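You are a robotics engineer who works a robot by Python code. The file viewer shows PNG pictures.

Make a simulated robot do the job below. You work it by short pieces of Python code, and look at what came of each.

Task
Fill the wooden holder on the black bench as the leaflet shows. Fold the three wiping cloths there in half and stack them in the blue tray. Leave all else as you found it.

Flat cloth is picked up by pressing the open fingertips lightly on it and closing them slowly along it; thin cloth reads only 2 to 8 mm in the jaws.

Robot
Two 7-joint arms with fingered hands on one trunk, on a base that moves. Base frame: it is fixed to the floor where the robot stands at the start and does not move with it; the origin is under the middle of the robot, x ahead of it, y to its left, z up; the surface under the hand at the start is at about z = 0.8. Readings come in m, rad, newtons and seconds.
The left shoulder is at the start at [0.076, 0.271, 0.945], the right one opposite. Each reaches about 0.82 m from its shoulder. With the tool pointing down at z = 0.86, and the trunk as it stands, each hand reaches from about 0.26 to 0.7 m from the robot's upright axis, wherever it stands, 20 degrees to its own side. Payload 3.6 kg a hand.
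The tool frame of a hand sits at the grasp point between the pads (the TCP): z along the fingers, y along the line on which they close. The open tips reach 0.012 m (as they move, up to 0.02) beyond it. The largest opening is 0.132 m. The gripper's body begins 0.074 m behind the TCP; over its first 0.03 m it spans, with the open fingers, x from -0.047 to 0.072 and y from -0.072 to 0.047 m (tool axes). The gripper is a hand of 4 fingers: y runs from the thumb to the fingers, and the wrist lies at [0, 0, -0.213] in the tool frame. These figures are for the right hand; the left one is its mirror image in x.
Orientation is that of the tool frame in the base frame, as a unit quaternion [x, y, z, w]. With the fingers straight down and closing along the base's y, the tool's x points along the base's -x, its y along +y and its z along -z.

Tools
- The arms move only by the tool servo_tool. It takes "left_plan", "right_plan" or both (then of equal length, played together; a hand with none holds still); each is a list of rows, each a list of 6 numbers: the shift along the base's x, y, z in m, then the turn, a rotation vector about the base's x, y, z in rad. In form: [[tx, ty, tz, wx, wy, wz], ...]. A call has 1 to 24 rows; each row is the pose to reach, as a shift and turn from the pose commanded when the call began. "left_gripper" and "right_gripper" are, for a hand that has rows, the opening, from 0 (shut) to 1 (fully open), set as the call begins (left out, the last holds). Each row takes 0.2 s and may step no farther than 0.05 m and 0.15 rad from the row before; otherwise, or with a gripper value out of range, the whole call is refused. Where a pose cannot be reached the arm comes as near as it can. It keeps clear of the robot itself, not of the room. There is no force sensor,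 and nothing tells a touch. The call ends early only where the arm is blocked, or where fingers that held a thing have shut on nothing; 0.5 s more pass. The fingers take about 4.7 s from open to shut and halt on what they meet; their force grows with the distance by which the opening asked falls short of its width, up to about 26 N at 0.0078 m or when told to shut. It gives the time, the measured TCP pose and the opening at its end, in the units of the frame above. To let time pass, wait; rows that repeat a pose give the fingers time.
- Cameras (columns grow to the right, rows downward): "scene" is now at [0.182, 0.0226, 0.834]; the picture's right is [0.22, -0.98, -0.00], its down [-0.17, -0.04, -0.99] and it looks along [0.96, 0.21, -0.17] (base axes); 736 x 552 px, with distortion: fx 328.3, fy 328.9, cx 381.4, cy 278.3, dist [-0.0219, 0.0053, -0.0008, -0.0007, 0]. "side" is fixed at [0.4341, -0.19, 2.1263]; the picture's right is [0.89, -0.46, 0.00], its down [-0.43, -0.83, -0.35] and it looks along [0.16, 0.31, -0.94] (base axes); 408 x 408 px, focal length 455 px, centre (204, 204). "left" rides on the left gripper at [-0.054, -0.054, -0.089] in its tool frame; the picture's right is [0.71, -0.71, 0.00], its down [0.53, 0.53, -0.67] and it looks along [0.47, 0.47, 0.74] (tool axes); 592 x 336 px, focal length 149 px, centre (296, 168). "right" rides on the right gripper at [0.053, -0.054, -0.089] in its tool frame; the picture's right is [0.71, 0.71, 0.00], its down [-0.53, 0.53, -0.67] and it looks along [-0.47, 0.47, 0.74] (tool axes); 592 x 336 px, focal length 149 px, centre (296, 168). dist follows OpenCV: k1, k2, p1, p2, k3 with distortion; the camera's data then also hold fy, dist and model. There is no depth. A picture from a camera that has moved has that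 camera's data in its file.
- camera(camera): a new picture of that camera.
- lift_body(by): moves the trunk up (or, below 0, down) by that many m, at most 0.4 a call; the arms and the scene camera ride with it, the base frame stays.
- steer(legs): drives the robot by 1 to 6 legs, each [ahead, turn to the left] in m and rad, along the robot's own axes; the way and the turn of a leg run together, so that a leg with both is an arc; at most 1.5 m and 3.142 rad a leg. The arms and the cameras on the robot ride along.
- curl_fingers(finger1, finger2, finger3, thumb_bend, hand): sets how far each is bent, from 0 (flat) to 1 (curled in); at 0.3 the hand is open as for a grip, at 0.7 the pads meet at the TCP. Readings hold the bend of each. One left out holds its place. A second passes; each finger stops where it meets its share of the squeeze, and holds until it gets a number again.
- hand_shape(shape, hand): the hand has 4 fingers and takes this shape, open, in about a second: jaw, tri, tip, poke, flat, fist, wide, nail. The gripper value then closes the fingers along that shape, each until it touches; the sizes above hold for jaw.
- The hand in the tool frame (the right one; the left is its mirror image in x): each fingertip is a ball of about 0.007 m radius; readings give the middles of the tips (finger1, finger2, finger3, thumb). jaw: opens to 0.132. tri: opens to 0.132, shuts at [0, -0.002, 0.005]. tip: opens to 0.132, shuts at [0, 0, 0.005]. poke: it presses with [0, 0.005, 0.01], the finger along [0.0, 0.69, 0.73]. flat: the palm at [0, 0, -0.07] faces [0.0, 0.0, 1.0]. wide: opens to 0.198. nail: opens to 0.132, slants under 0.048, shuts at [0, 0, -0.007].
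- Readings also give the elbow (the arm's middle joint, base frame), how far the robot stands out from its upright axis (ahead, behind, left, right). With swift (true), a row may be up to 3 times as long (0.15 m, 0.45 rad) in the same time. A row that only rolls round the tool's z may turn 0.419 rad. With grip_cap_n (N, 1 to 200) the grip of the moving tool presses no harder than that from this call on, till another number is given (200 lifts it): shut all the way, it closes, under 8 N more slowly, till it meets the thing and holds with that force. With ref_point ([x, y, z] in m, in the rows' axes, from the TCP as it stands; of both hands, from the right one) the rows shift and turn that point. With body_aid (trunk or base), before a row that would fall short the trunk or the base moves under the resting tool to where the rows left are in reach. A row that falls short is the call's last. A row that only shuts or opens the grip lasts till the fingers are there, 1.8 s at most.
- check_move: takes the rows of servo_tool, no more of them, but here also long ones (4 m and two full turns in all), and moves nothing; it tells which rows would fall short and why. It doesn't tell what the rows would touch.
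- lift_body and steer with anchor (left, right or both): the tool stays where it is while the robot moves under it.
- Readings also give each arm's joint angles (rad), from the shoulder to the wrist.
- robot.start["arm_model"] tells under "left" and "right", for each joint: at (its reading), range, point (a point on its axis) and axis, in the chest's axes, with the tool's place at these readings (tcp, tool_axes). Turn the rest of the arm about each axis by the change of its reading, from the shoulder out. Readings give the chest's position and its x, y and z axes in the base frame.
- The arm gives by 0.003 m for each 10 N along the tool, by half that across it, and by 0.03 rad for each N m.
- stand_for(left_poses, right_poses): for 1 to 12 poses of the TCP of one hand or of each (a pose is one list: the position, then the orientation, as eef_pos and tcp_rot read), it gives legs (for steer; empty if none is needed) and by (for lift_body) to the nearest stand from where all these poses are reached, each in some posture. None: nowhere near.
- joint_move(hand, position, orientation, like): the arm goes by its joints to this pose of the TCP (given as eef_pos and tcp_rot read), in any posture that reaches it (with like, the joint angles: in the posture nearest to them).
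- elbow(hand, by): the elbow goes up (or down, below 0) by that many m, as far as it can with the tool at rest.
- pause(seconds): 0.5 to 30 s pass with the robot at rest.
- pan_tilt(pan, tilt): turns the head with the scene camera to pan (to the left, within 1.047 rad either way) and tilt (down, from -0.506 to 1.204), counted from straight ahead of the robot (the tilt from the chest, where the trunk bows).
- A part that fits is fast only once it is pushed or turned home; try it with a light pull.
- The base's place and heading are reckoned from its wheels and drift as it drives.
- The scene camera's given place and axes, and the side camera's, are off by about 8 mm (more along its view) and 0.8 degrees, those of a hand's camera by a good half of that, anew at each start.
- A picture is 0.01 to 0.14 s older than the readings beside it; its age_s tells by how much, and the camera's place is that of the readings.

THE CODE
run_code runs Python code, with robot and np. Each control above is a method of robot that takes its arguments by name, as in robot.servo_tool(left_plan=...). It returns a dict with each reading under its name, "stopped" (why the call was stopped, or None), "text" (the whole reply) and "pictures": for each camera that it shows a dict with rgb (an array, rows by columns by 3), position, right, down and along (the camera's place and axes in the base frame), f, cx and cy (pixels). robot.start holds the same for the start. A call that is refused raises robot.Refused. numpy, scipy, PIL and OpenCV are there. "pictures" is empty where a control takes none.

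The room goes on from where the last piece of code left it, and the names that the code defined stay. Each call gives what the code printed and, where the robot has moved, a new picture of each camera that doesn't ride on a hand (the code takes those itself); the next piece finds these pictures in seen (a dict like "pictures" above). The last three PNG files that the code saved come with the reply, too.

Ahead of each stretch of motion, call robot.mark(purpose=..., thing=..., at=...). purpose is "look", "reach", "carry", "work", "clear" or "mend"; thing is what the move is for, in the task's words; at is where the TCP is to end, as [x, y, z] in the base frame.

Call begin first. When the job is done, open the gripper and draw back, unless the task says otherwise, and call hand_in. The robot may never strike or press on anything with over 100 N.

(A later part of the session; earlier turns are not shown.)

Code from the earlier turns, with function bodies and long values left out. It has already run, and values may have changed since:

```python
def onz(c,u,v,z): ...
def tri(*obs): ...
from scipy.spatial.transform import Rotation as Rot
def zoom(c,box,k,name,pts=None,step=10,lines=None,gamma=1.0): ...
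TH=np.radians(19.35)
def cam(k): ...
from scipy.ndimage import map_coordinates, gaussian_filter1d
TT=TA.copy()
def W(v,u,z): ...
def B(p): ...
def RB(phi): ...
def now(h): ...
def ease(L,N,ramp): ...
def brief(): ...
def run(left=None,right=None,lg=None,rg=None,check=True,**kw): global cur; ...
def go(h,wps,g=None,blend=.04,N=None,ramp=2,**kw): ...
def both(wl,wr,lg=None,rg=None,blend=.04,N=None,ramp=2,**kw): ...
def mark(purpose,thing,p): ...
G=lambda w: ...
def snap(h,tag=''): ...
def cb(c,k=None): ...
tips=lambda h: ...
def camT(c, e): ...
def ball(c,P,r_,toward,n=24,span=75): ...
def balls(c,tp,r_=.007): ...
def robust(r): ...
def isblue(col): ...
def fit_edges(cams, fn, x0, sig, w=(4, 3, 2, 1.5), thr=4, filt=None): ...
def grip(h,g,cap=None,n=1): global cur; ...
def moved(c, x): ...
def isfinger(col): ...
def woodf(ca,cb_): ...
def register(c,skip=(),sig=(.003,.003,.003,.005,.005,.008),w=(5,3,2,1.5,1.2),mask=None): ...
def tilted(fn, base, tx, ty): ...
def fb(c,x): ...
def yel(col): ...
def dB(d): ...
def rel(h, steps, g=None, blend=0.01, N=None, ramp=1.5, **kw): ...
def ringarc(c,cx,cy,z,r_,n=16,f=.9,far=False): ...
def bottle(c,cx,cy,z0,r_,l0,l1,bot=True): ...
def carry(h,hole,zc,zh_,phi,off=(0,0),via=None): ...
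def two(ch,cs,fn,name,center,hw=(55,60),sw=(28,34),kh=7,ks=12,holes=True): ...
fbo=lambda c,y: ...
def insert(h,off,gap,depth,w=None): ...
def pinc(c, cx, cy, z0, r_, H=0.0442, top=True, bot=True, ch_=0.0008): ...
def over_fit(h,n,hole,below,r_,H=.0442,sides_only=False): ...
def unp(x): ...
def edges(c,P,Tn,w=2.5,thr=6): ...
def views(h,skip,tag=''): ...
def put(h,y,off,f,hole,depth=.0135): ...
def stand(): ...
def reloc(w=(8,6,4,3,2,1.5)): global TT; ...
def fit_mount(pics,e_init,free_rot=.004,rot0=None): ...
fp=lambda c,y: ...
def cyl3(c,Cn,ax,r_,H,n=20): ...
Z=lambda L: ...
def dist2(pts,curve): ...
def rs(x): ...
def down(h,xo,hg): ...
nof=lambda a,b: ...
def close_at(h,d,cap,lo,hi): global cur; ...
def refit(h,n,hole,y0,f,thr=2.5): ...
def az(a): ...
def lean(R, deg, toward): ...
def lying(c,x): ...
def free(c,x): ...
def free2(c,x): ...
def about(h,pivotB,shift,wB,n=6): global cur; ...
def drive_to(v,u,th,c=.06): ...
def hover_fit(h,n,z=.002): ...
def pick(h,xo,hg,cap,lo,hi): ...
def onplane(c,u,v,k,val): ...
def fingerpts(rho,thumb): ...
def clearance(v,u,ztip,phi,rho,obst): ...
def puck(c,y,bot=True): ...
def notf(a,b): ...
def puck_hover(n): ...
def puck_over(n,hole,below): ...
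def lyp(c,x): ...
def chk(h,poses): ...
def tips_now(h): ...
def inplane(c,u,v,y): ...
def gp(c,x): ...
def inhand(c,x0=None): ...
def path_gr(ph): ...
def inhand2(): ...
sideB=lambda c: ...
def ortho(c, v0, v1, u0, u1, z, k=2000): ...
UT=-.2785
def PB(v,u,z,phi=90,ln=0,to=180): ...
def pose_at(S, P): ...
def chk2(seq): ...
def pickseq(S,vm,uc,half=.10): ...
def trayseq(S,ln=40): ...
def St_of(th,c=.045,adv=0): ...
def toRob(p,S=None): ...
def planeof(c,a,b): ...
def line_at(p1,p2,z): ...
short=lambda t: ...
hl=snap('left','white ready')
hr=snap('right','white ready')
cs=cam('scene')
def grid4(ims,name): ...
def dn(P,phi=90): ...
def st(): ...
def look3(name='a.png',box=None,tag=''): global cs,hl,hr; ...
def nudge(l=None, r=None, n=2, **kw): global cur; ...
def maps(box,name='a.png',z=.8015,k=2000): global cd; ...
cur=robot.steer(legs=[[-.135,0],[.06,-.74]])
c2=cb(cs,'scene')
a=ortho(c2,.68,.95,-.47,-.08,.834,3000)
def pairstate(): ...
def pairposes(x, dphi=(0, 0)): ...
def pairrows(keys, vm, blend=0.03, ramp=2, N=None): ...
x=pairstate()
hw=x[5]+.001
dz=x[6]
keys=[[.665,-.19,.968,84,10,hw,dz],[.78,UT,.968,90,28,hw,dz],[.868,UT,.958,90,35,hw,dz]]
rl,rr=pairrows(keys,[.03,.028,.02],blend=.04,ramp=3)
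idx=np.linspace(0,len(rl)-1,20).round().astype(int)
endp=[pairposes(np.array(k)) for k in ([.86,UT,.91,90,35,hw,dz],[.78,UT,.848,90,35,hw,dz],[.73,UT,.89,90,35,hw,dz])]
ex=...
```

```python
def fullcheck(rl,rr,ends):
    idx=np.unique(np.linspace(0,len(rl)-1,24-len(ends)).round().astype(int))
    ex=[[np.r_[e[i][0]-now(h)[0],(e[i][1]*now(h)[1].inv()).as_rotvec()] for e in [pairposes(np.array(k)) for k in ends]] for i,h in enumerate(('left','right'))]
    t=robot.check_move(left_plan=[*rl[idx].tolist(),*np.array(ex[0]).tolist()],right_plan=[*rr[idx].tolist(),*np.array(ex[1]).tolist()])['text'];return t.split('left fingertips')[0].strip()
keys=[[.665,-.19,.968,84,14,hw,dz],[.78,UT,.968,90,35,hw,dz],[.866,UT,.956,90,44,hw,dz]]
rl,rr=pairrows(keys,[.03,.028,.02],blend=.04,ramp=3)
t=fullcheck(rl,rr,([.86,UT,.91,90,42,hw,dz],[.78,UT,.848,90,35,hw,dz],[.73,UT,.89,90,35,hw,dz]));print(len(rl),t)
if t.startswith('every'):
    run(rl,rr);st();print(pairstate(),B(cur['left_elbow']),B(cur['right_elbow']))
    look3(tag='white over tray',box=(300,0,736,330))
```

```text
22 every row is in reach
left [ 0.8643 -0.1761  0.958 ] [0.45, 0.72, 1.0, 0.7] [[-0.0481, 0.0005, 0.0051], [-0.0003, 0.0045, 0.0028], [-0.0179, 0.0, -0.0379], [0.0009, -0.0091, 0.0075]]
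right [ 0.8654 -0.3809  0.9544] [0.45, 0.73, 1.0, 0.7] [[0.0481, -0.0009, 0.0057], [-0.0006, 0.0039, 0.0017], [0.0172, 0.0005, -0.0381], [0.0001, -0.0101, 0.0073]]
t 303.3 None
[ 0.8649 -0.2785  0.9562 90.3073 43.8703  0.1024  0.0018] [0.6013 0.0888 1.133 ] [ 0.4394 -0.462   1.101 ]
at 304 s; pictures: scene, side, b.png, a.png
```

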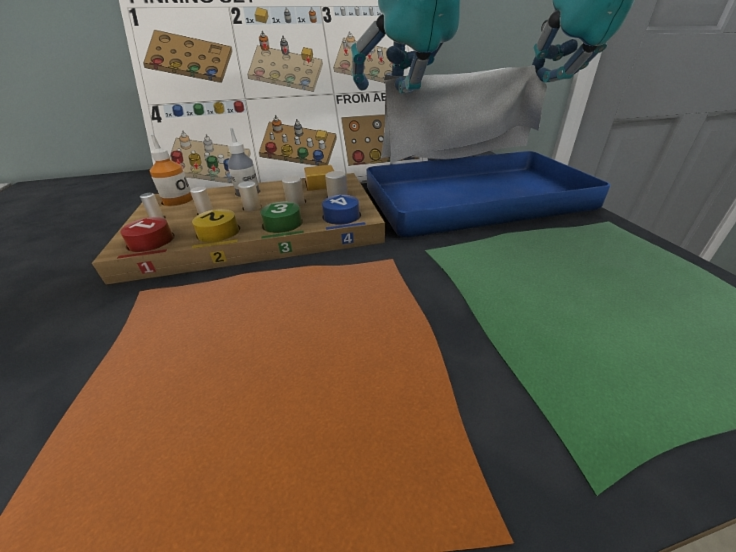

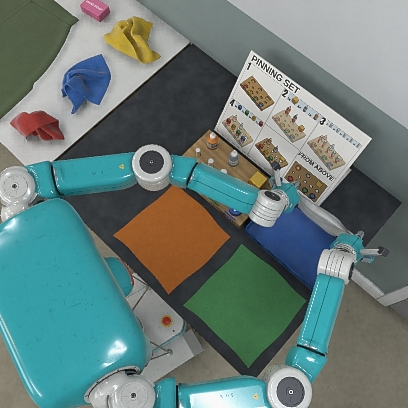

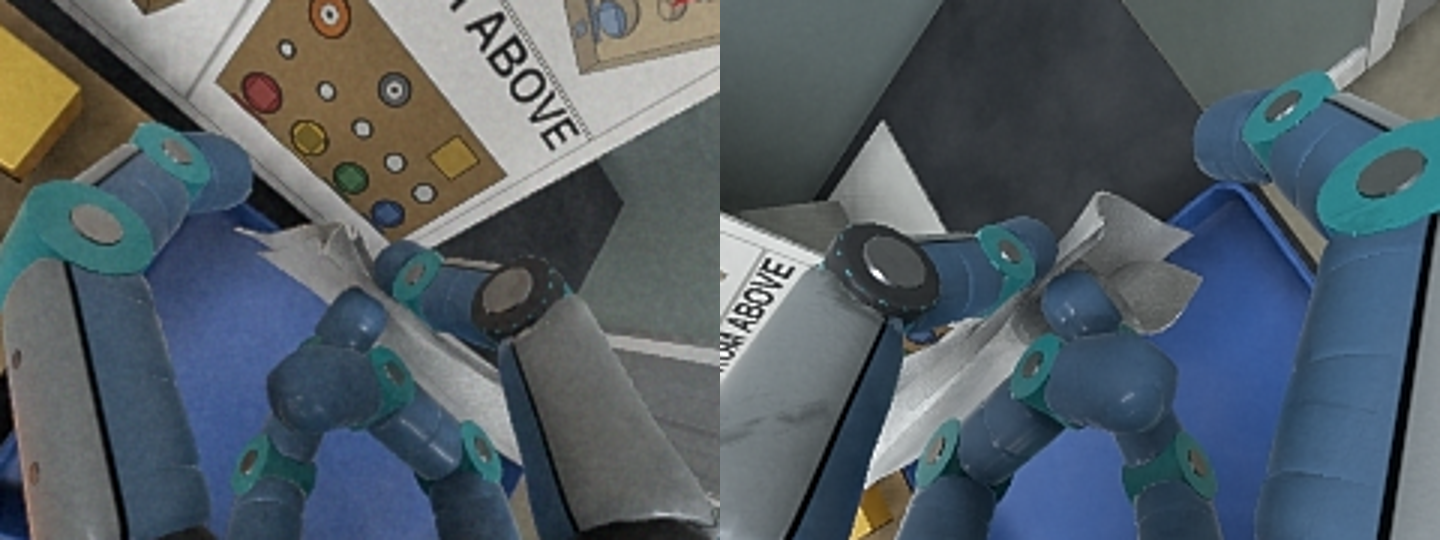

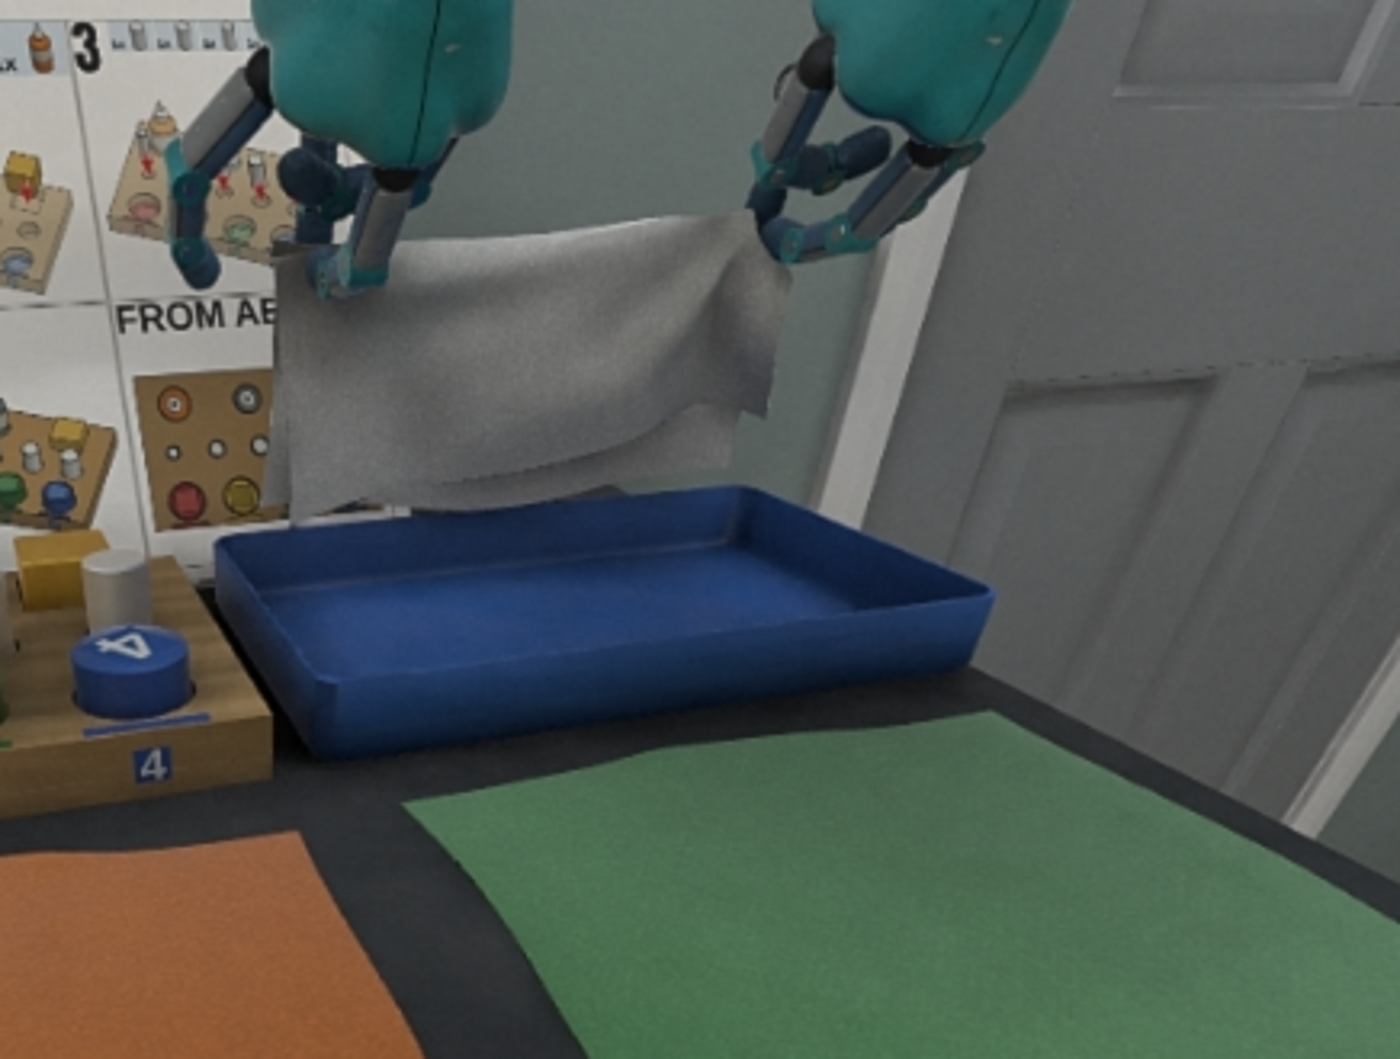

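```python
c2=cb(cs,'scene');L_=cb(hl);R_=cb(hr)
for nm,a,c,b in (('near R',(538.9,129.9),R_,(336,152.7)),('far R',(526.7,145.4),R_,(333.7,138.7)),('near L',(390.3,161.9),L_,(257.7,144)),('far L',(381.6,156.6),L_,(254.3,136))):
    print(nm,*tri((c2,*a),(c,*b)))
zoom(hr,(270,100,370,190),9,'a.png',step=10);zoom(cs,(480,50,580,170),9,'b.png',step=10,gamma=.8)
cd=cam('side');zoom(cd,(250,160,400,300),7,'c.png',step=20)
```

```text
near R [ 0.8579 -0.3964  0.8765] [0.0023, 0.0023]
far R [ 0.8786 -0.3973  0.8487] [0.002, 0.002]
near L [ 0.8791 -0.1661  0.8417] [0.001, 0.001]
far L [ 0.8839 -0.1545  0.8493] [0.0006, 0.0006]
at 304 s; pictures: a.png, b.png, c.png
```

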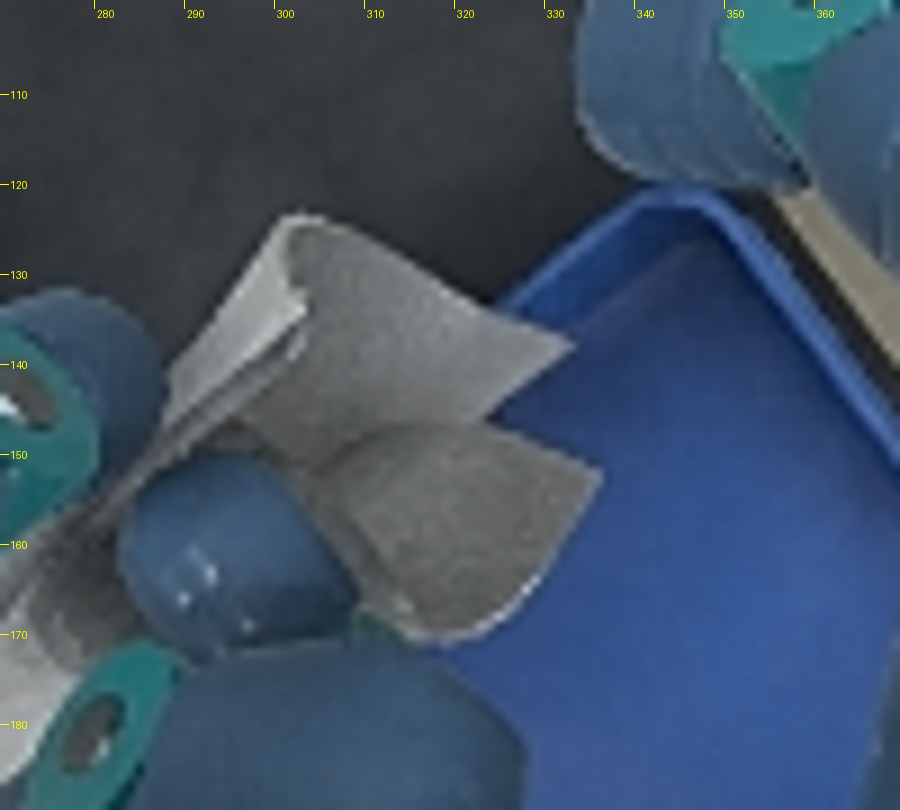

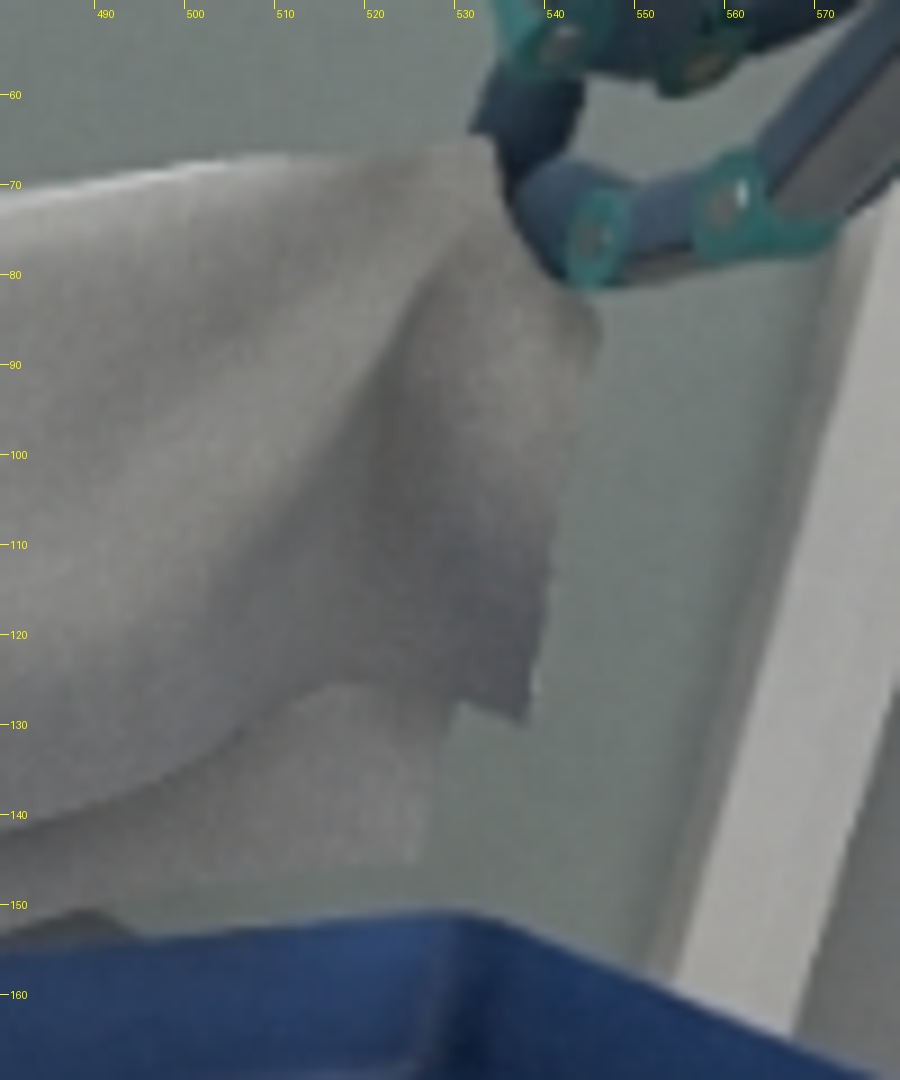

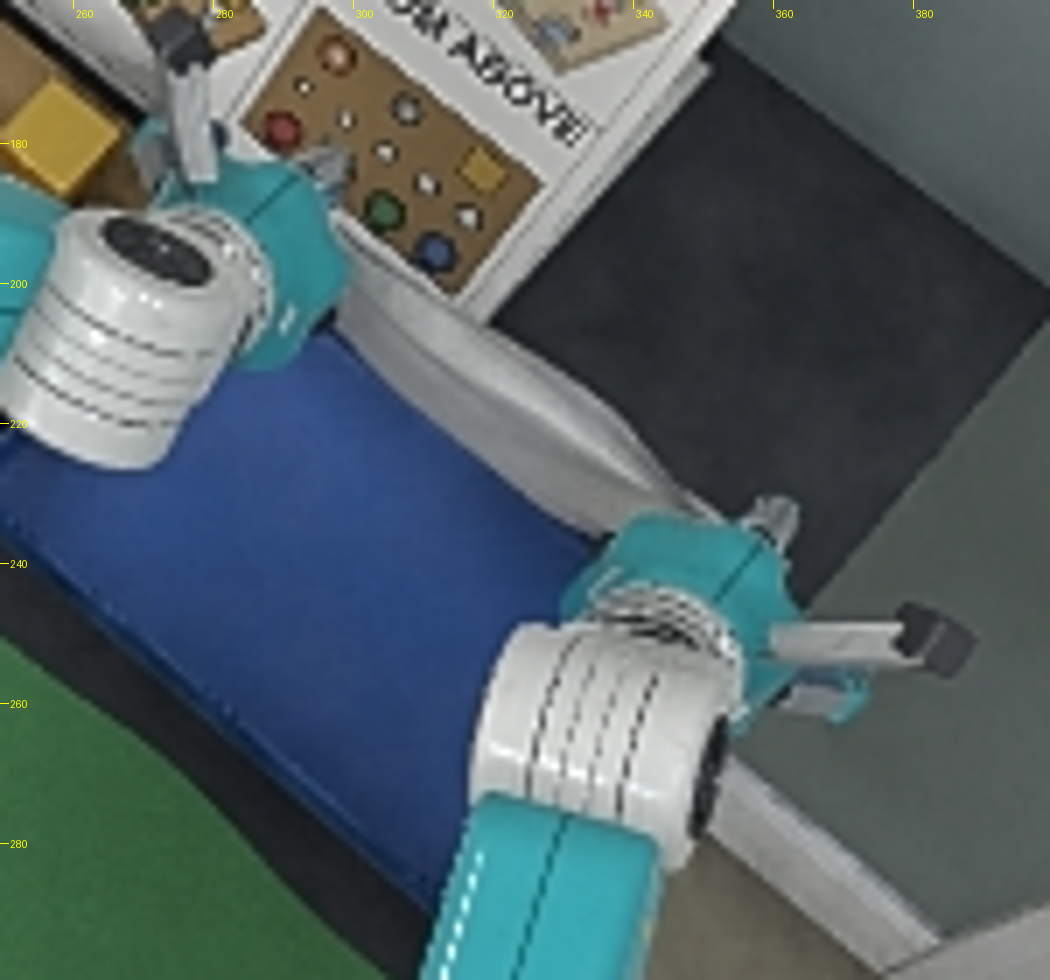

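```python
mark('carry','white wiping cloth',W(.777,UT+.1,.851))
hw=pairstate()[5]
keys=[[.860,UT,.925,90,43,hw,dz],[.842,UT,.902,90,41,hw,dz],[.792,UT,.856,90,36,hw,dz],[.777,UT,.850,90,35,hw,dz]]
rl,rr=pairrows(keys,[.012,.010,.010,.007],blend=.016,ramp=2);print(len(rl))
run(rl,rr);st();print(pairstate())
look3(tag='white laid',box=(340,90,660,280))
cd=cam('side');zoom(cd,(230,170,380,310),7,'c.png',step=20)
```

```text
17
left [ 0.7779 -0.1757  0.8513] [0.45, 0.72, 1.0, 0.7] [[-0.0481, 0.0005, 0.0051], [-0.0003, 0.0045, 0.0028], [-0.0179, 0.0, -0.0379], [0.0009, -0.0091, 0.0075]]
right [ 0.7761 -0.381   0.8488] [0.45, 0.73, 1.0, 0.7] [[0.0481, -0.0009, 0.0057], [-0.0006, 0.0039, 0.0017], [0.0172, 0.0005, -0.0381], [0.0001, -0.0101, 0.0073]]
t 307.2 None
[ 0.777  -0.2783  0.85   89.4825 35.3472  0.1027  0.0012]
at 307 s; pictures: scene, side, b.png, a.png, c.png
```

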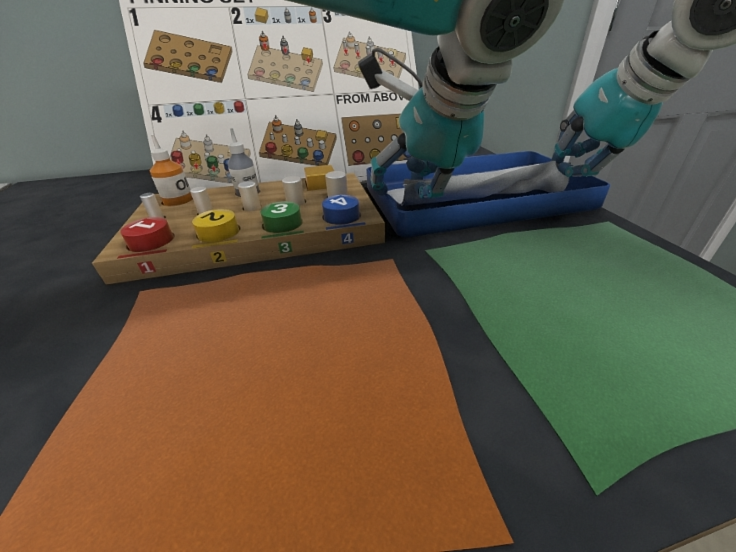

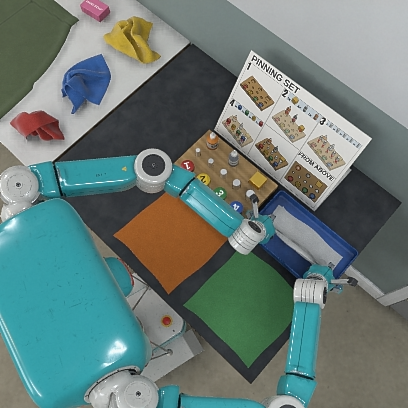

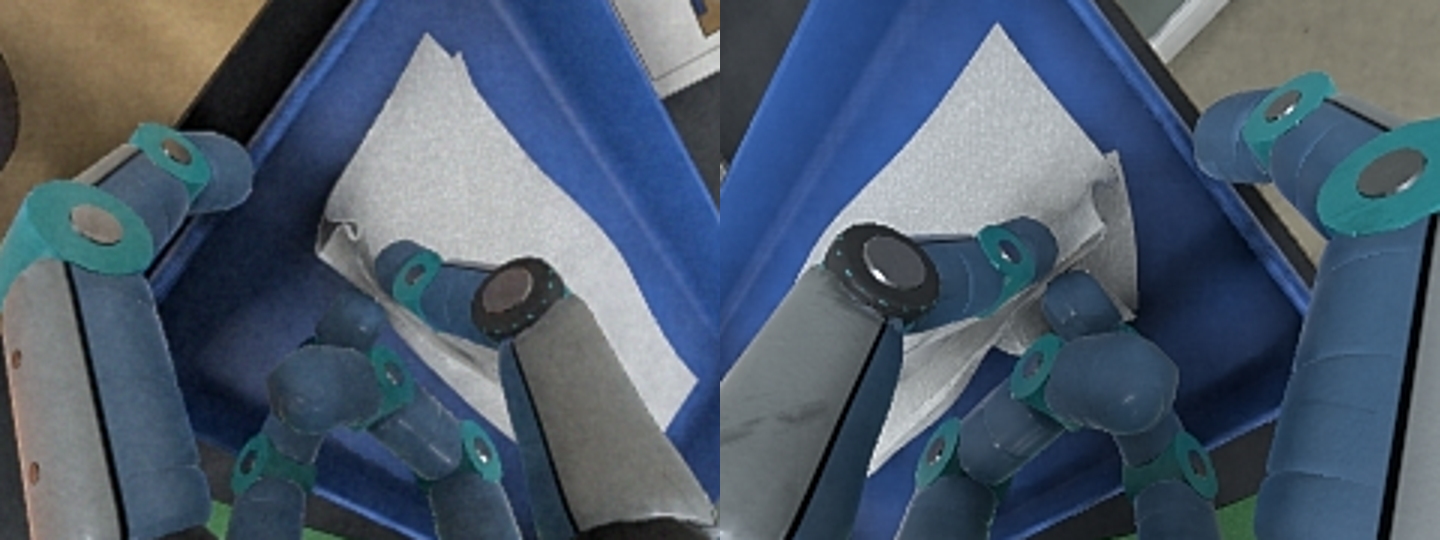

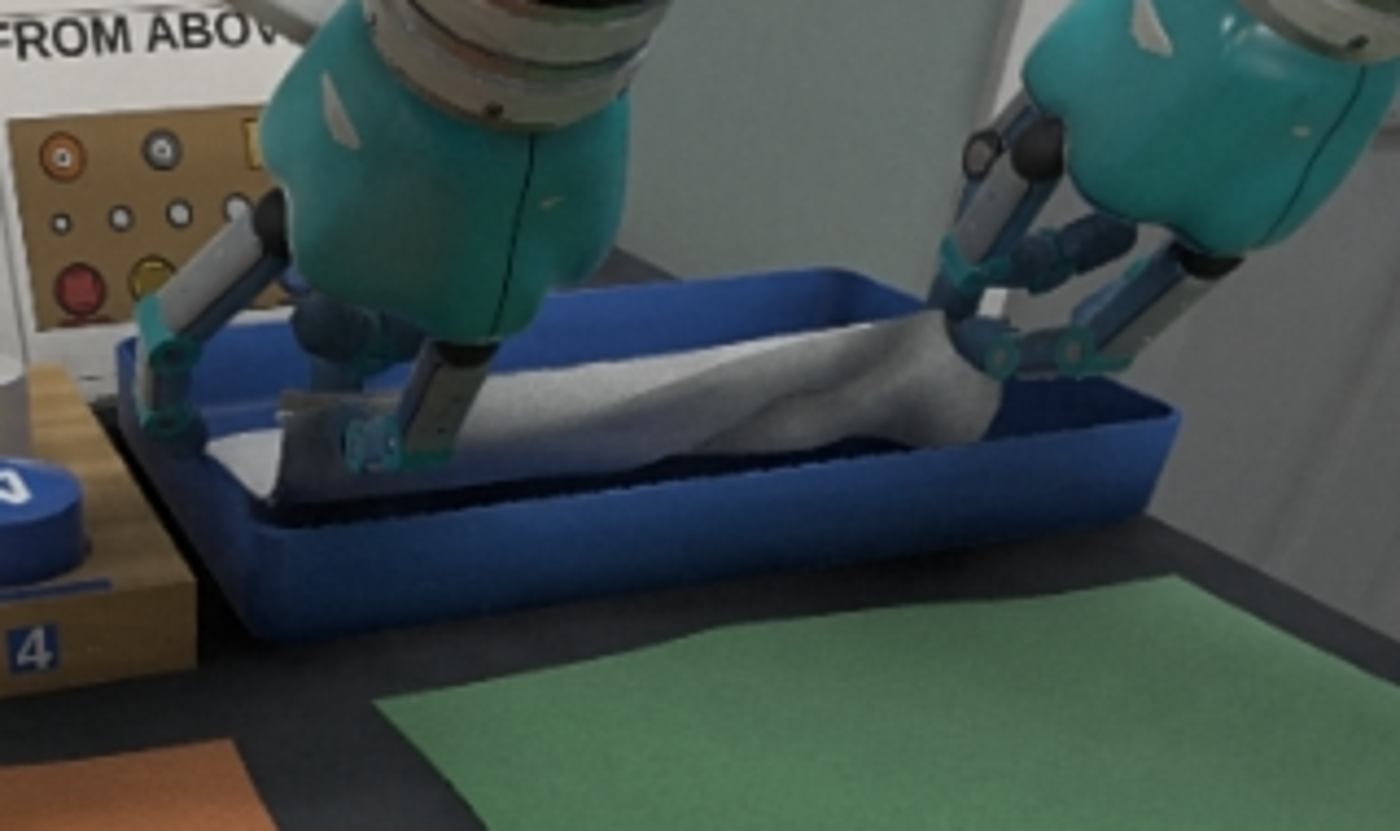

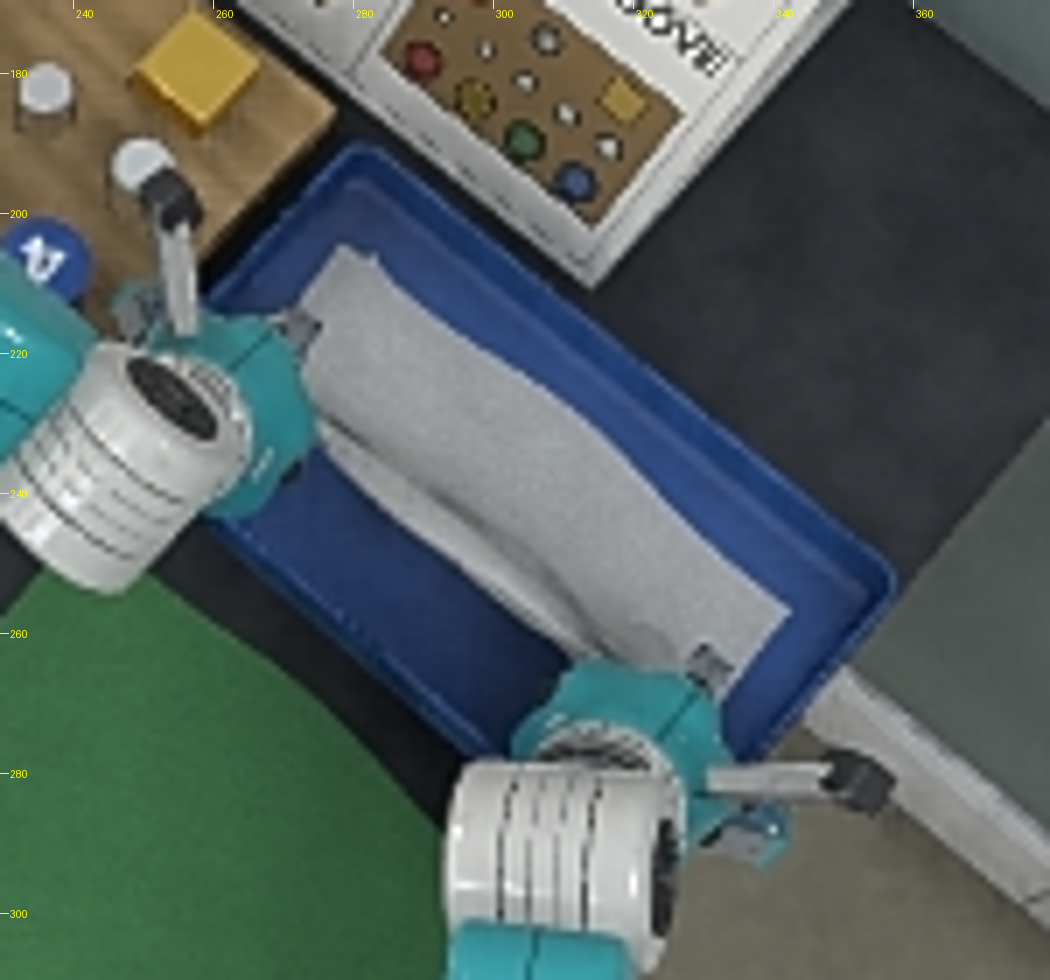

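```python
TB=(.70,.92,-.45,-.11)
def maps2(box=TB,z=.805,k=2100,name='a.png'):
    global cd
    cd=cam('side');grid4([ortho(c,*box,z,k) for c in (sideB(cd),cb(cs,'scene'),cb(hl),cb(hr))],name)
maps2()
zoom(hr,(250,55,350,195),7,'b.png',step=10)
```

```text
at 307 s; pictures: a.png, b.png
```

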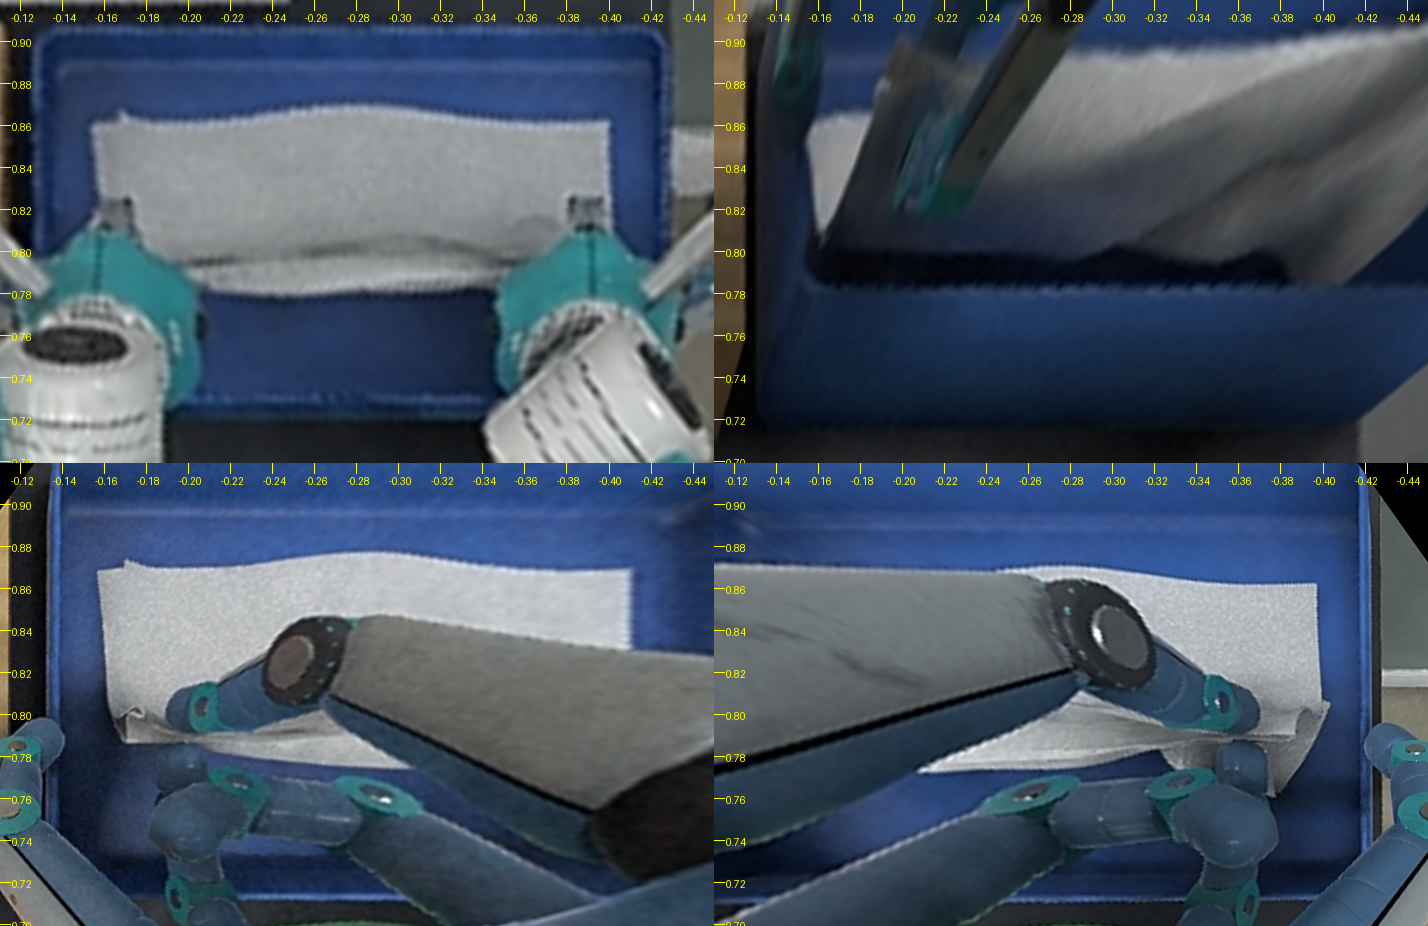

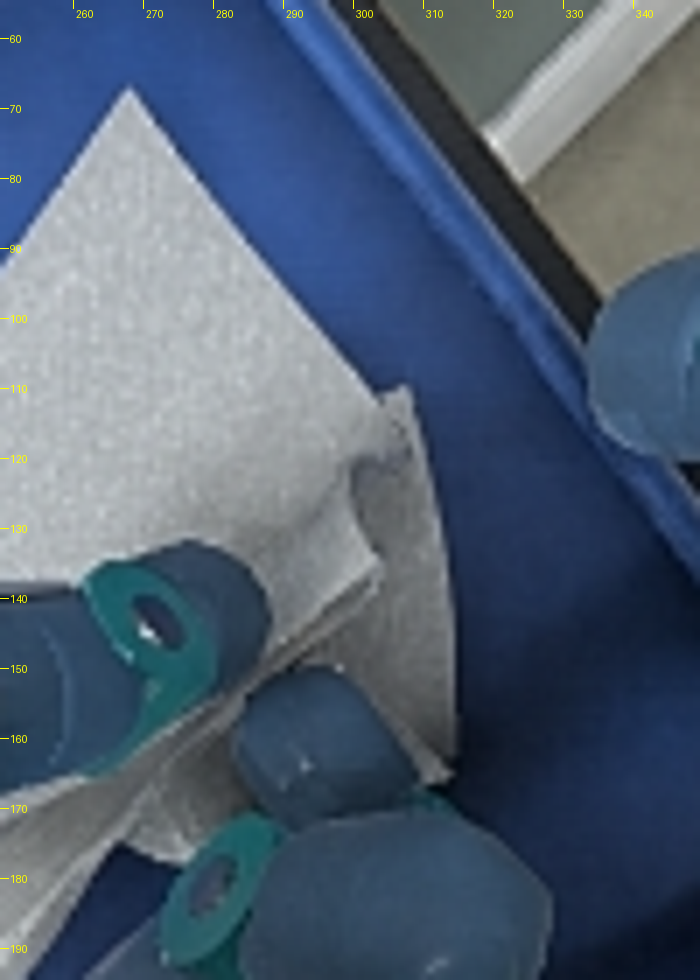

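```python
mark('mend','white wiping cloth',W(.838,UT+.1,.852))
hw=pairstate()[5];dz=.0017
keys=[[.782,UT,.90,90,28,hw,dz],[.762,UT,.937,90,16,hw,dz],[.736,UT,.930,90,10,hw,dz],[.755,UT,.906,90,11,hw,dz],[.815,UT,.862,90,25,hw,dz],[.838,UT,.851,90,31,hw,dz]]
rl,rr=pairrows(keys,[.018,.016,.012,.010,.010,.008],blend=.016,ramp=2)
t=fullcheck(rl,rr,([.868,UT,.853,90,40,hw,dz],));print(len(rl),t)
if t.startswith('every'):
    run(rl,rr);st();print(pairstate())
    look3(tag='white laid 2',box=(340,90,660,280),name='c.png');maps2()
```

```text
26 left hand would fall short: row 21, 22, 23, 24 (row 21: the arm would meet the robot's body; short by 0.008 m and 0.035 rad; the last pose is in reach with the trunk moved by -0.05 m; with body_aid the robot looks for a place from which the rows are in reach)
at 307 s; pictures: scene, side
```

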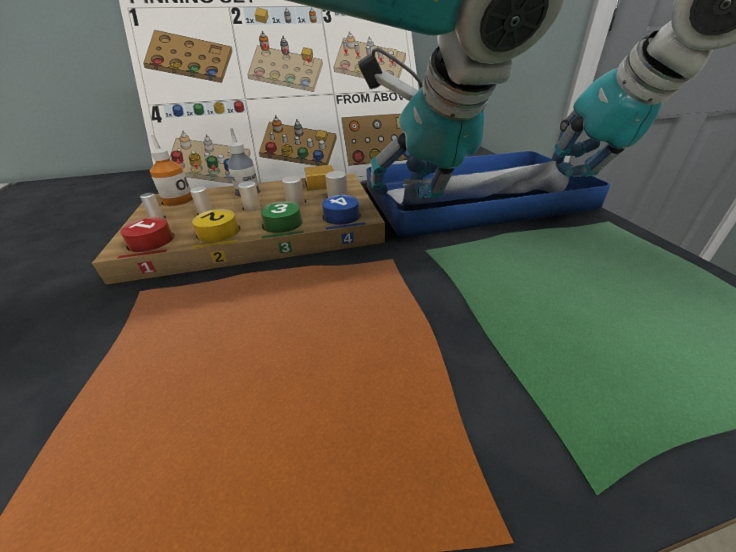

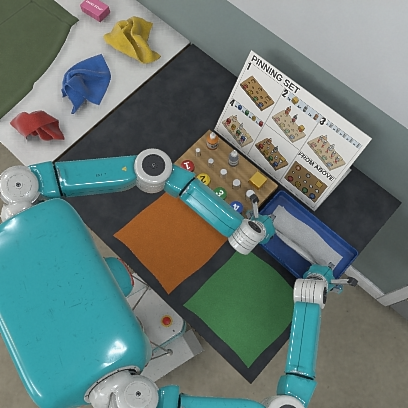

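```python
def chkpair(keys,S=None):
    S=S or stand();seq=[]
    for k in keys:
        seq.append((S,PB(k[0],k[1]+k[5],k[2],90,k[4]),PB(k[0],k[1]-k[5],k[2],90,k[4])))
    return short(chk2(seq))
def K(l1,l2,l3): return [[.762,UT,.937,90,16,hw],[.736,UT,.930,90,10,hw],[.815,UT,.862,90,l1,hw],[.838,UT,.851,90,l2,hw],[.862,UT,.853,90,l3,hw]]
for l in ((28,35,44),(31,38,47)): print(l,chkpair(K(*l)))
S=stand()
for adv,dt in ((0,-4),(.025,0),(.025,-3),(.04,-3)):
    S2=(*(np.array(S[:2])+adv*az(S[2])[:2]),S[2]+dt)
    o_=[(S2,PB(.62,.10,.93),PB(.62,-.10,.93)),(S2,PB(.55,.118,.85),PB(.55,-.088,.85)),(S2,PB(.55,.118,.812),PB(.55,-.088,.812)),(S2,PB(.58,.118,.90),PB(.58,-.088,.90))]
    print(np.round(S2,3),[chkpair(K(*l),S2)[:40] for l in ((16,22,31),(22,28,37))],'orange',short(chk2(o_)))
```

```text
(28, 35, 44) left row 5 (row 5: the arm would meet the robot's body; short by 0.006 m and 0.0
(31, 38, 47) ok
[  0.233   0.023 -19.18 ] ['rightrow 4 (row 4: joint 7 at its end (1', 'ok'] orange ok
[  0.257   0.016 -15.18 ] ['ok', 'ok'] orange ok
[  0.257   0.016 -18.18 ] ['ok', 'ok'] orange left row 2 (row 2: joint 4, 6 at its end (1 is at the shoulder); short by 0.023 
[  0.272   0.012 -18.18 ] ['ok', 'ok'] orange left row 2, 3, 4 (row 2: joint 4, 6 at its end (1 is at the shoulder); short by
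at 307 s; pictures: scene, side
```

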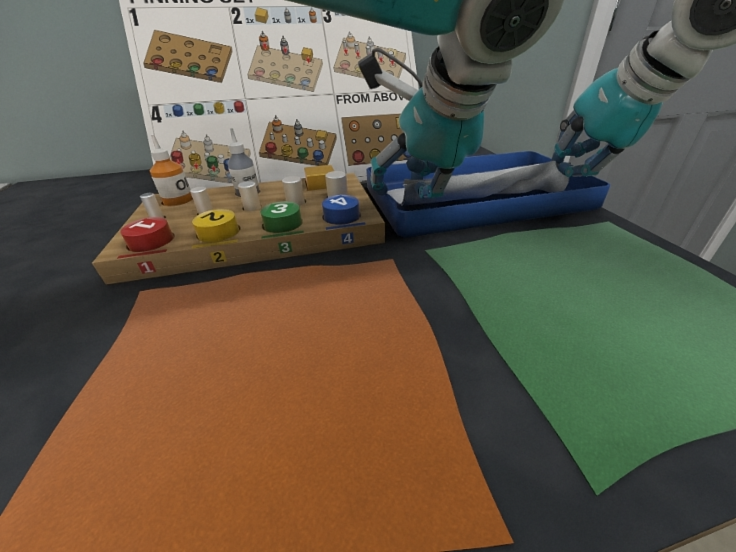

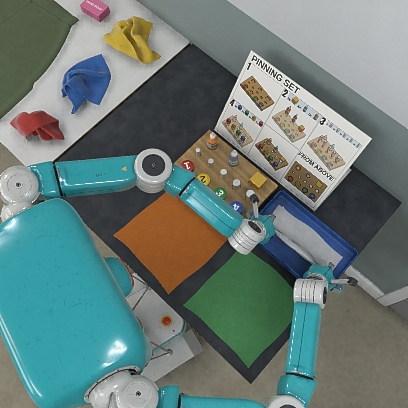

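```python
keys=[[.780,UT,.905,90,26,hw,dz],[.752,UT+.003,.955,90,13,hw,dz],[.712,UT+.0065,.958,90,6,hw,dz]]
rl,rr=pairrows(keys,[.018,.018,.016],blend=.02,ramp=2);run(rl,rr)
cur=robot.steer(legs=[[.025,0]]);print(cur['stopped'],stand());st();print(pairstate())
look3(tag='white rehung',box=(340,0,736,300),name='c.png')
ortho(cb(cs,'scene'),.68,.95,-.47,-.08,.834,2500).save('a.png')
```

```text
None (np.float64(0.2546832715578795), np.float64(0.023046452662669924), np.float64(-15.237704346486938))
left [ 0.7349 -0.1755  0.9607] [0.45, 0.72, 1.0, 0.7] [[-0.0481, 0.0005, 0.0051], [-0.0003, 0.0045, 0.0028], [-0.0179, 0.0, -0.0379], [0.0009, -0.0091, 0.0075]]
right [ 0.7358 -0.3808  0.9576] [0.45, 0.72, 1.0, 0.7] [[0.0481, -0.0009, 0.0057], [-0.0006, 0.0039, 0.0017], [0.0172, 0.0005, -0.0381], [0.0001, -0.0101, 0.0073]]
t 311.6 None
[ 0.7354 -0.2781  0.9591 90.2597  5.7366  0.1026  0.0015]
at 313 s; pictures: scene, side, b.png, c.png, a.png
```

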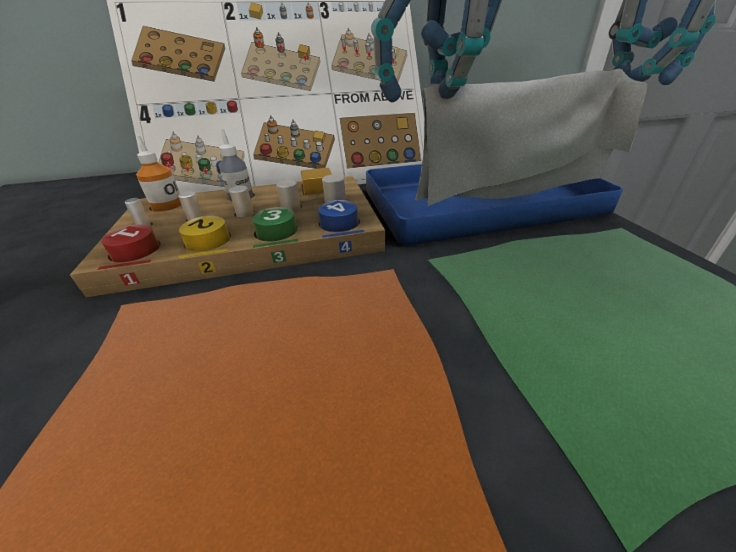

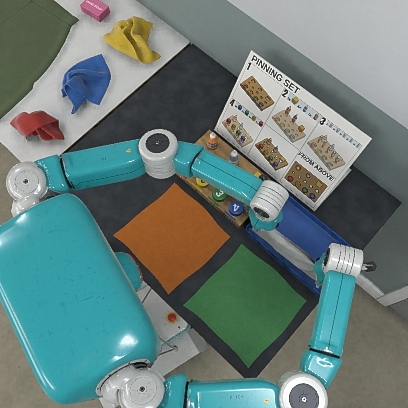

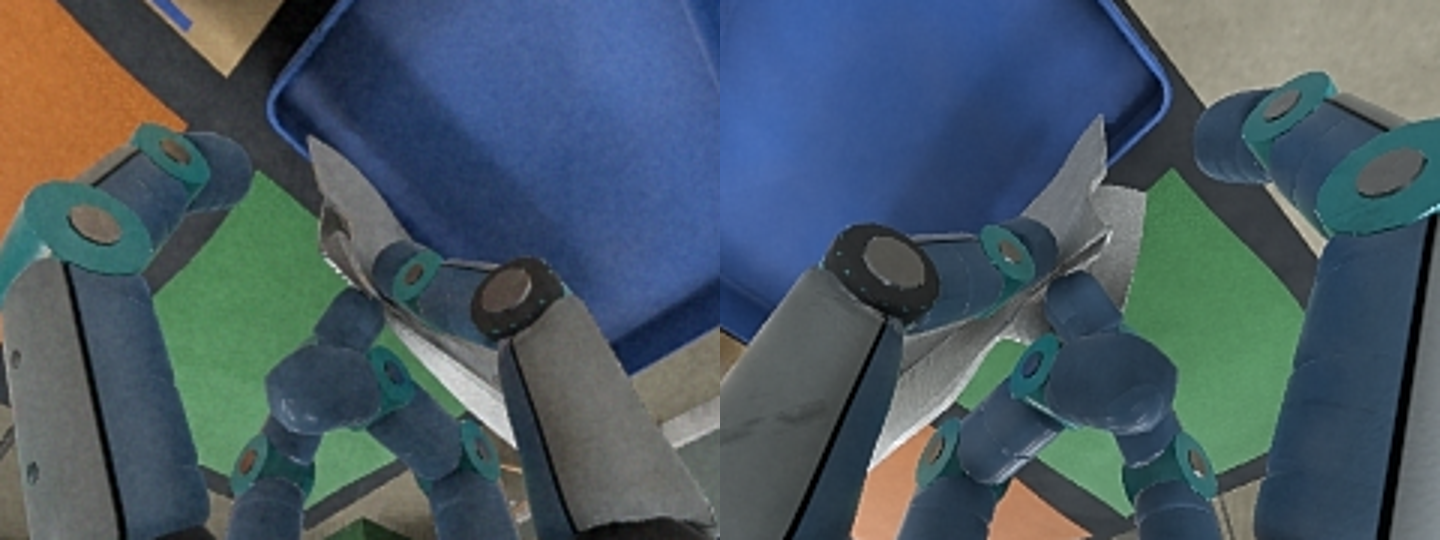

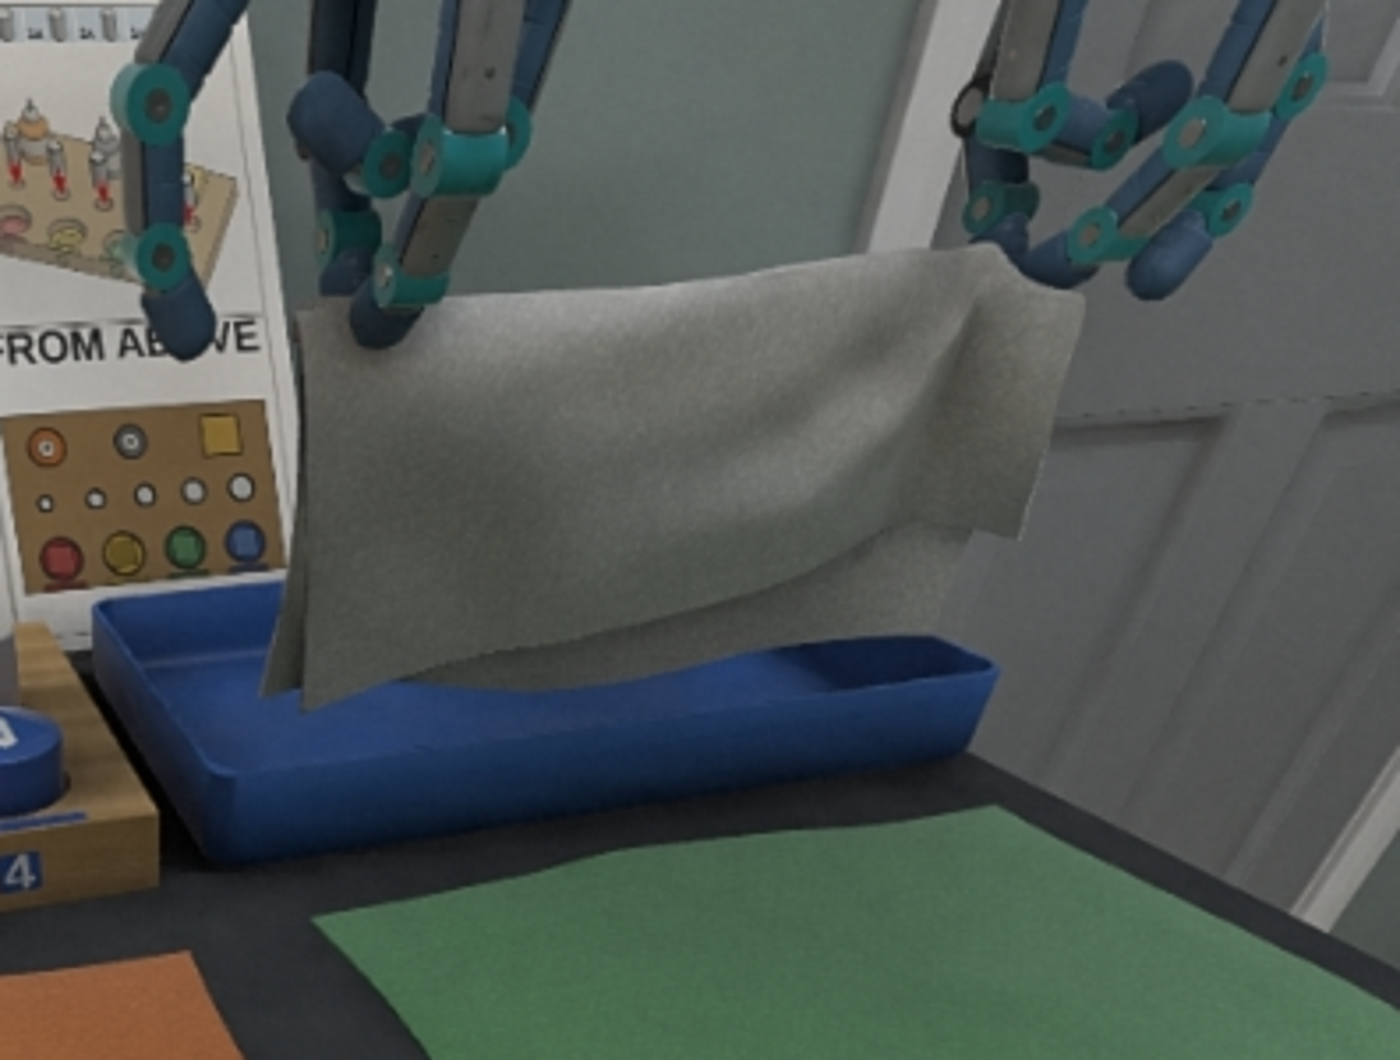

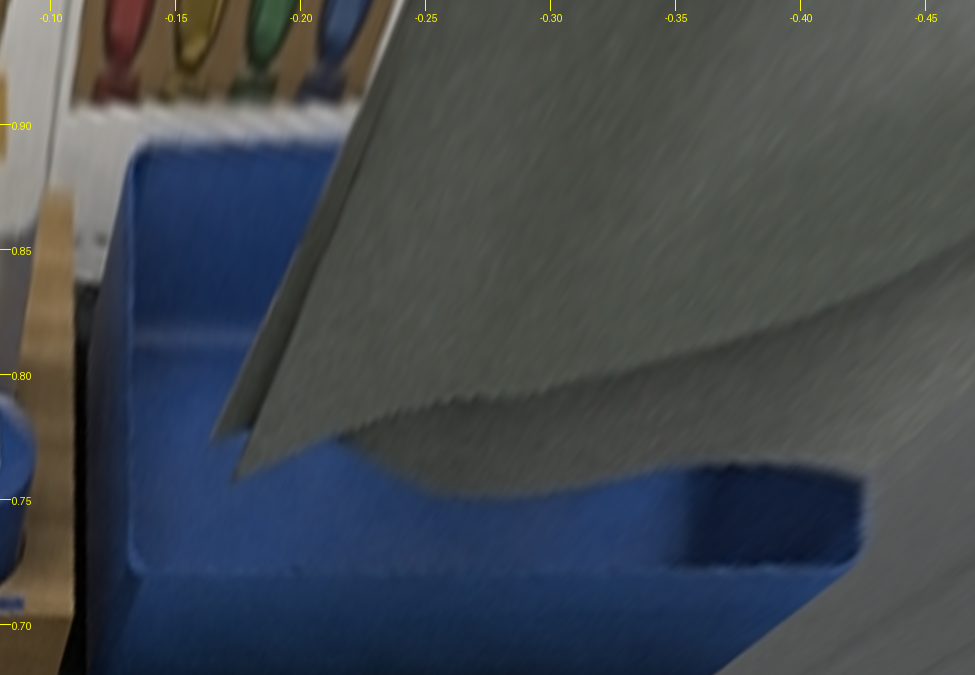

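```python
hw=pairstate()[5]
keys=[[.738,UT,.928,90,6,hw,dz],[.758,UT,.906,90,7,hw,dz],[.818,UT,.862,90,18,hw,dz],[.840,UT,.852,90,24,hw,dz]]
rl,rr=pairrows(keys,[.013,.010,.010,.008],blend=.016,ramp=2)
t=fullcheck(rl,rr,([.866,UT,.853,90,33,hw,dz],));print(len(rl),t)
if t.startswith('every'):
    run(rl,rr);st();print(pairstate())
    look3(tag='white laid 2',box=(340,70,680,280),name='c.png');maps2()
```

```text
20 every row is in reach
left [ 0.841  -0.1764  0.8523] [0.45, 0.72, 1.0, 0.7] [[-0.0481, 0.0005, 0.0051], [-0.0003, 0.0045, 0.0028], [-0.0179, 0.0, -0.0379], [0.0009, -0.0091, 0.0075]]
right [ 0.8405 -0.3813  0.8495] [0.45, 0.72, 1.0, 0.7] [[0.0481, -0.0009, 0.0057], [-0.0006, 0.0039, 0.0017], [0.0172, 0.0005, -0.0381], [0.0001, -0.0101, 0.0073]]
t 319.0 None
[ 0.8407 -0.2789  0.8509 89.8821 24.0041  0.1024  0.0014]
at 319 s; pictures: scene, side, b.png, c.png, a.png
```

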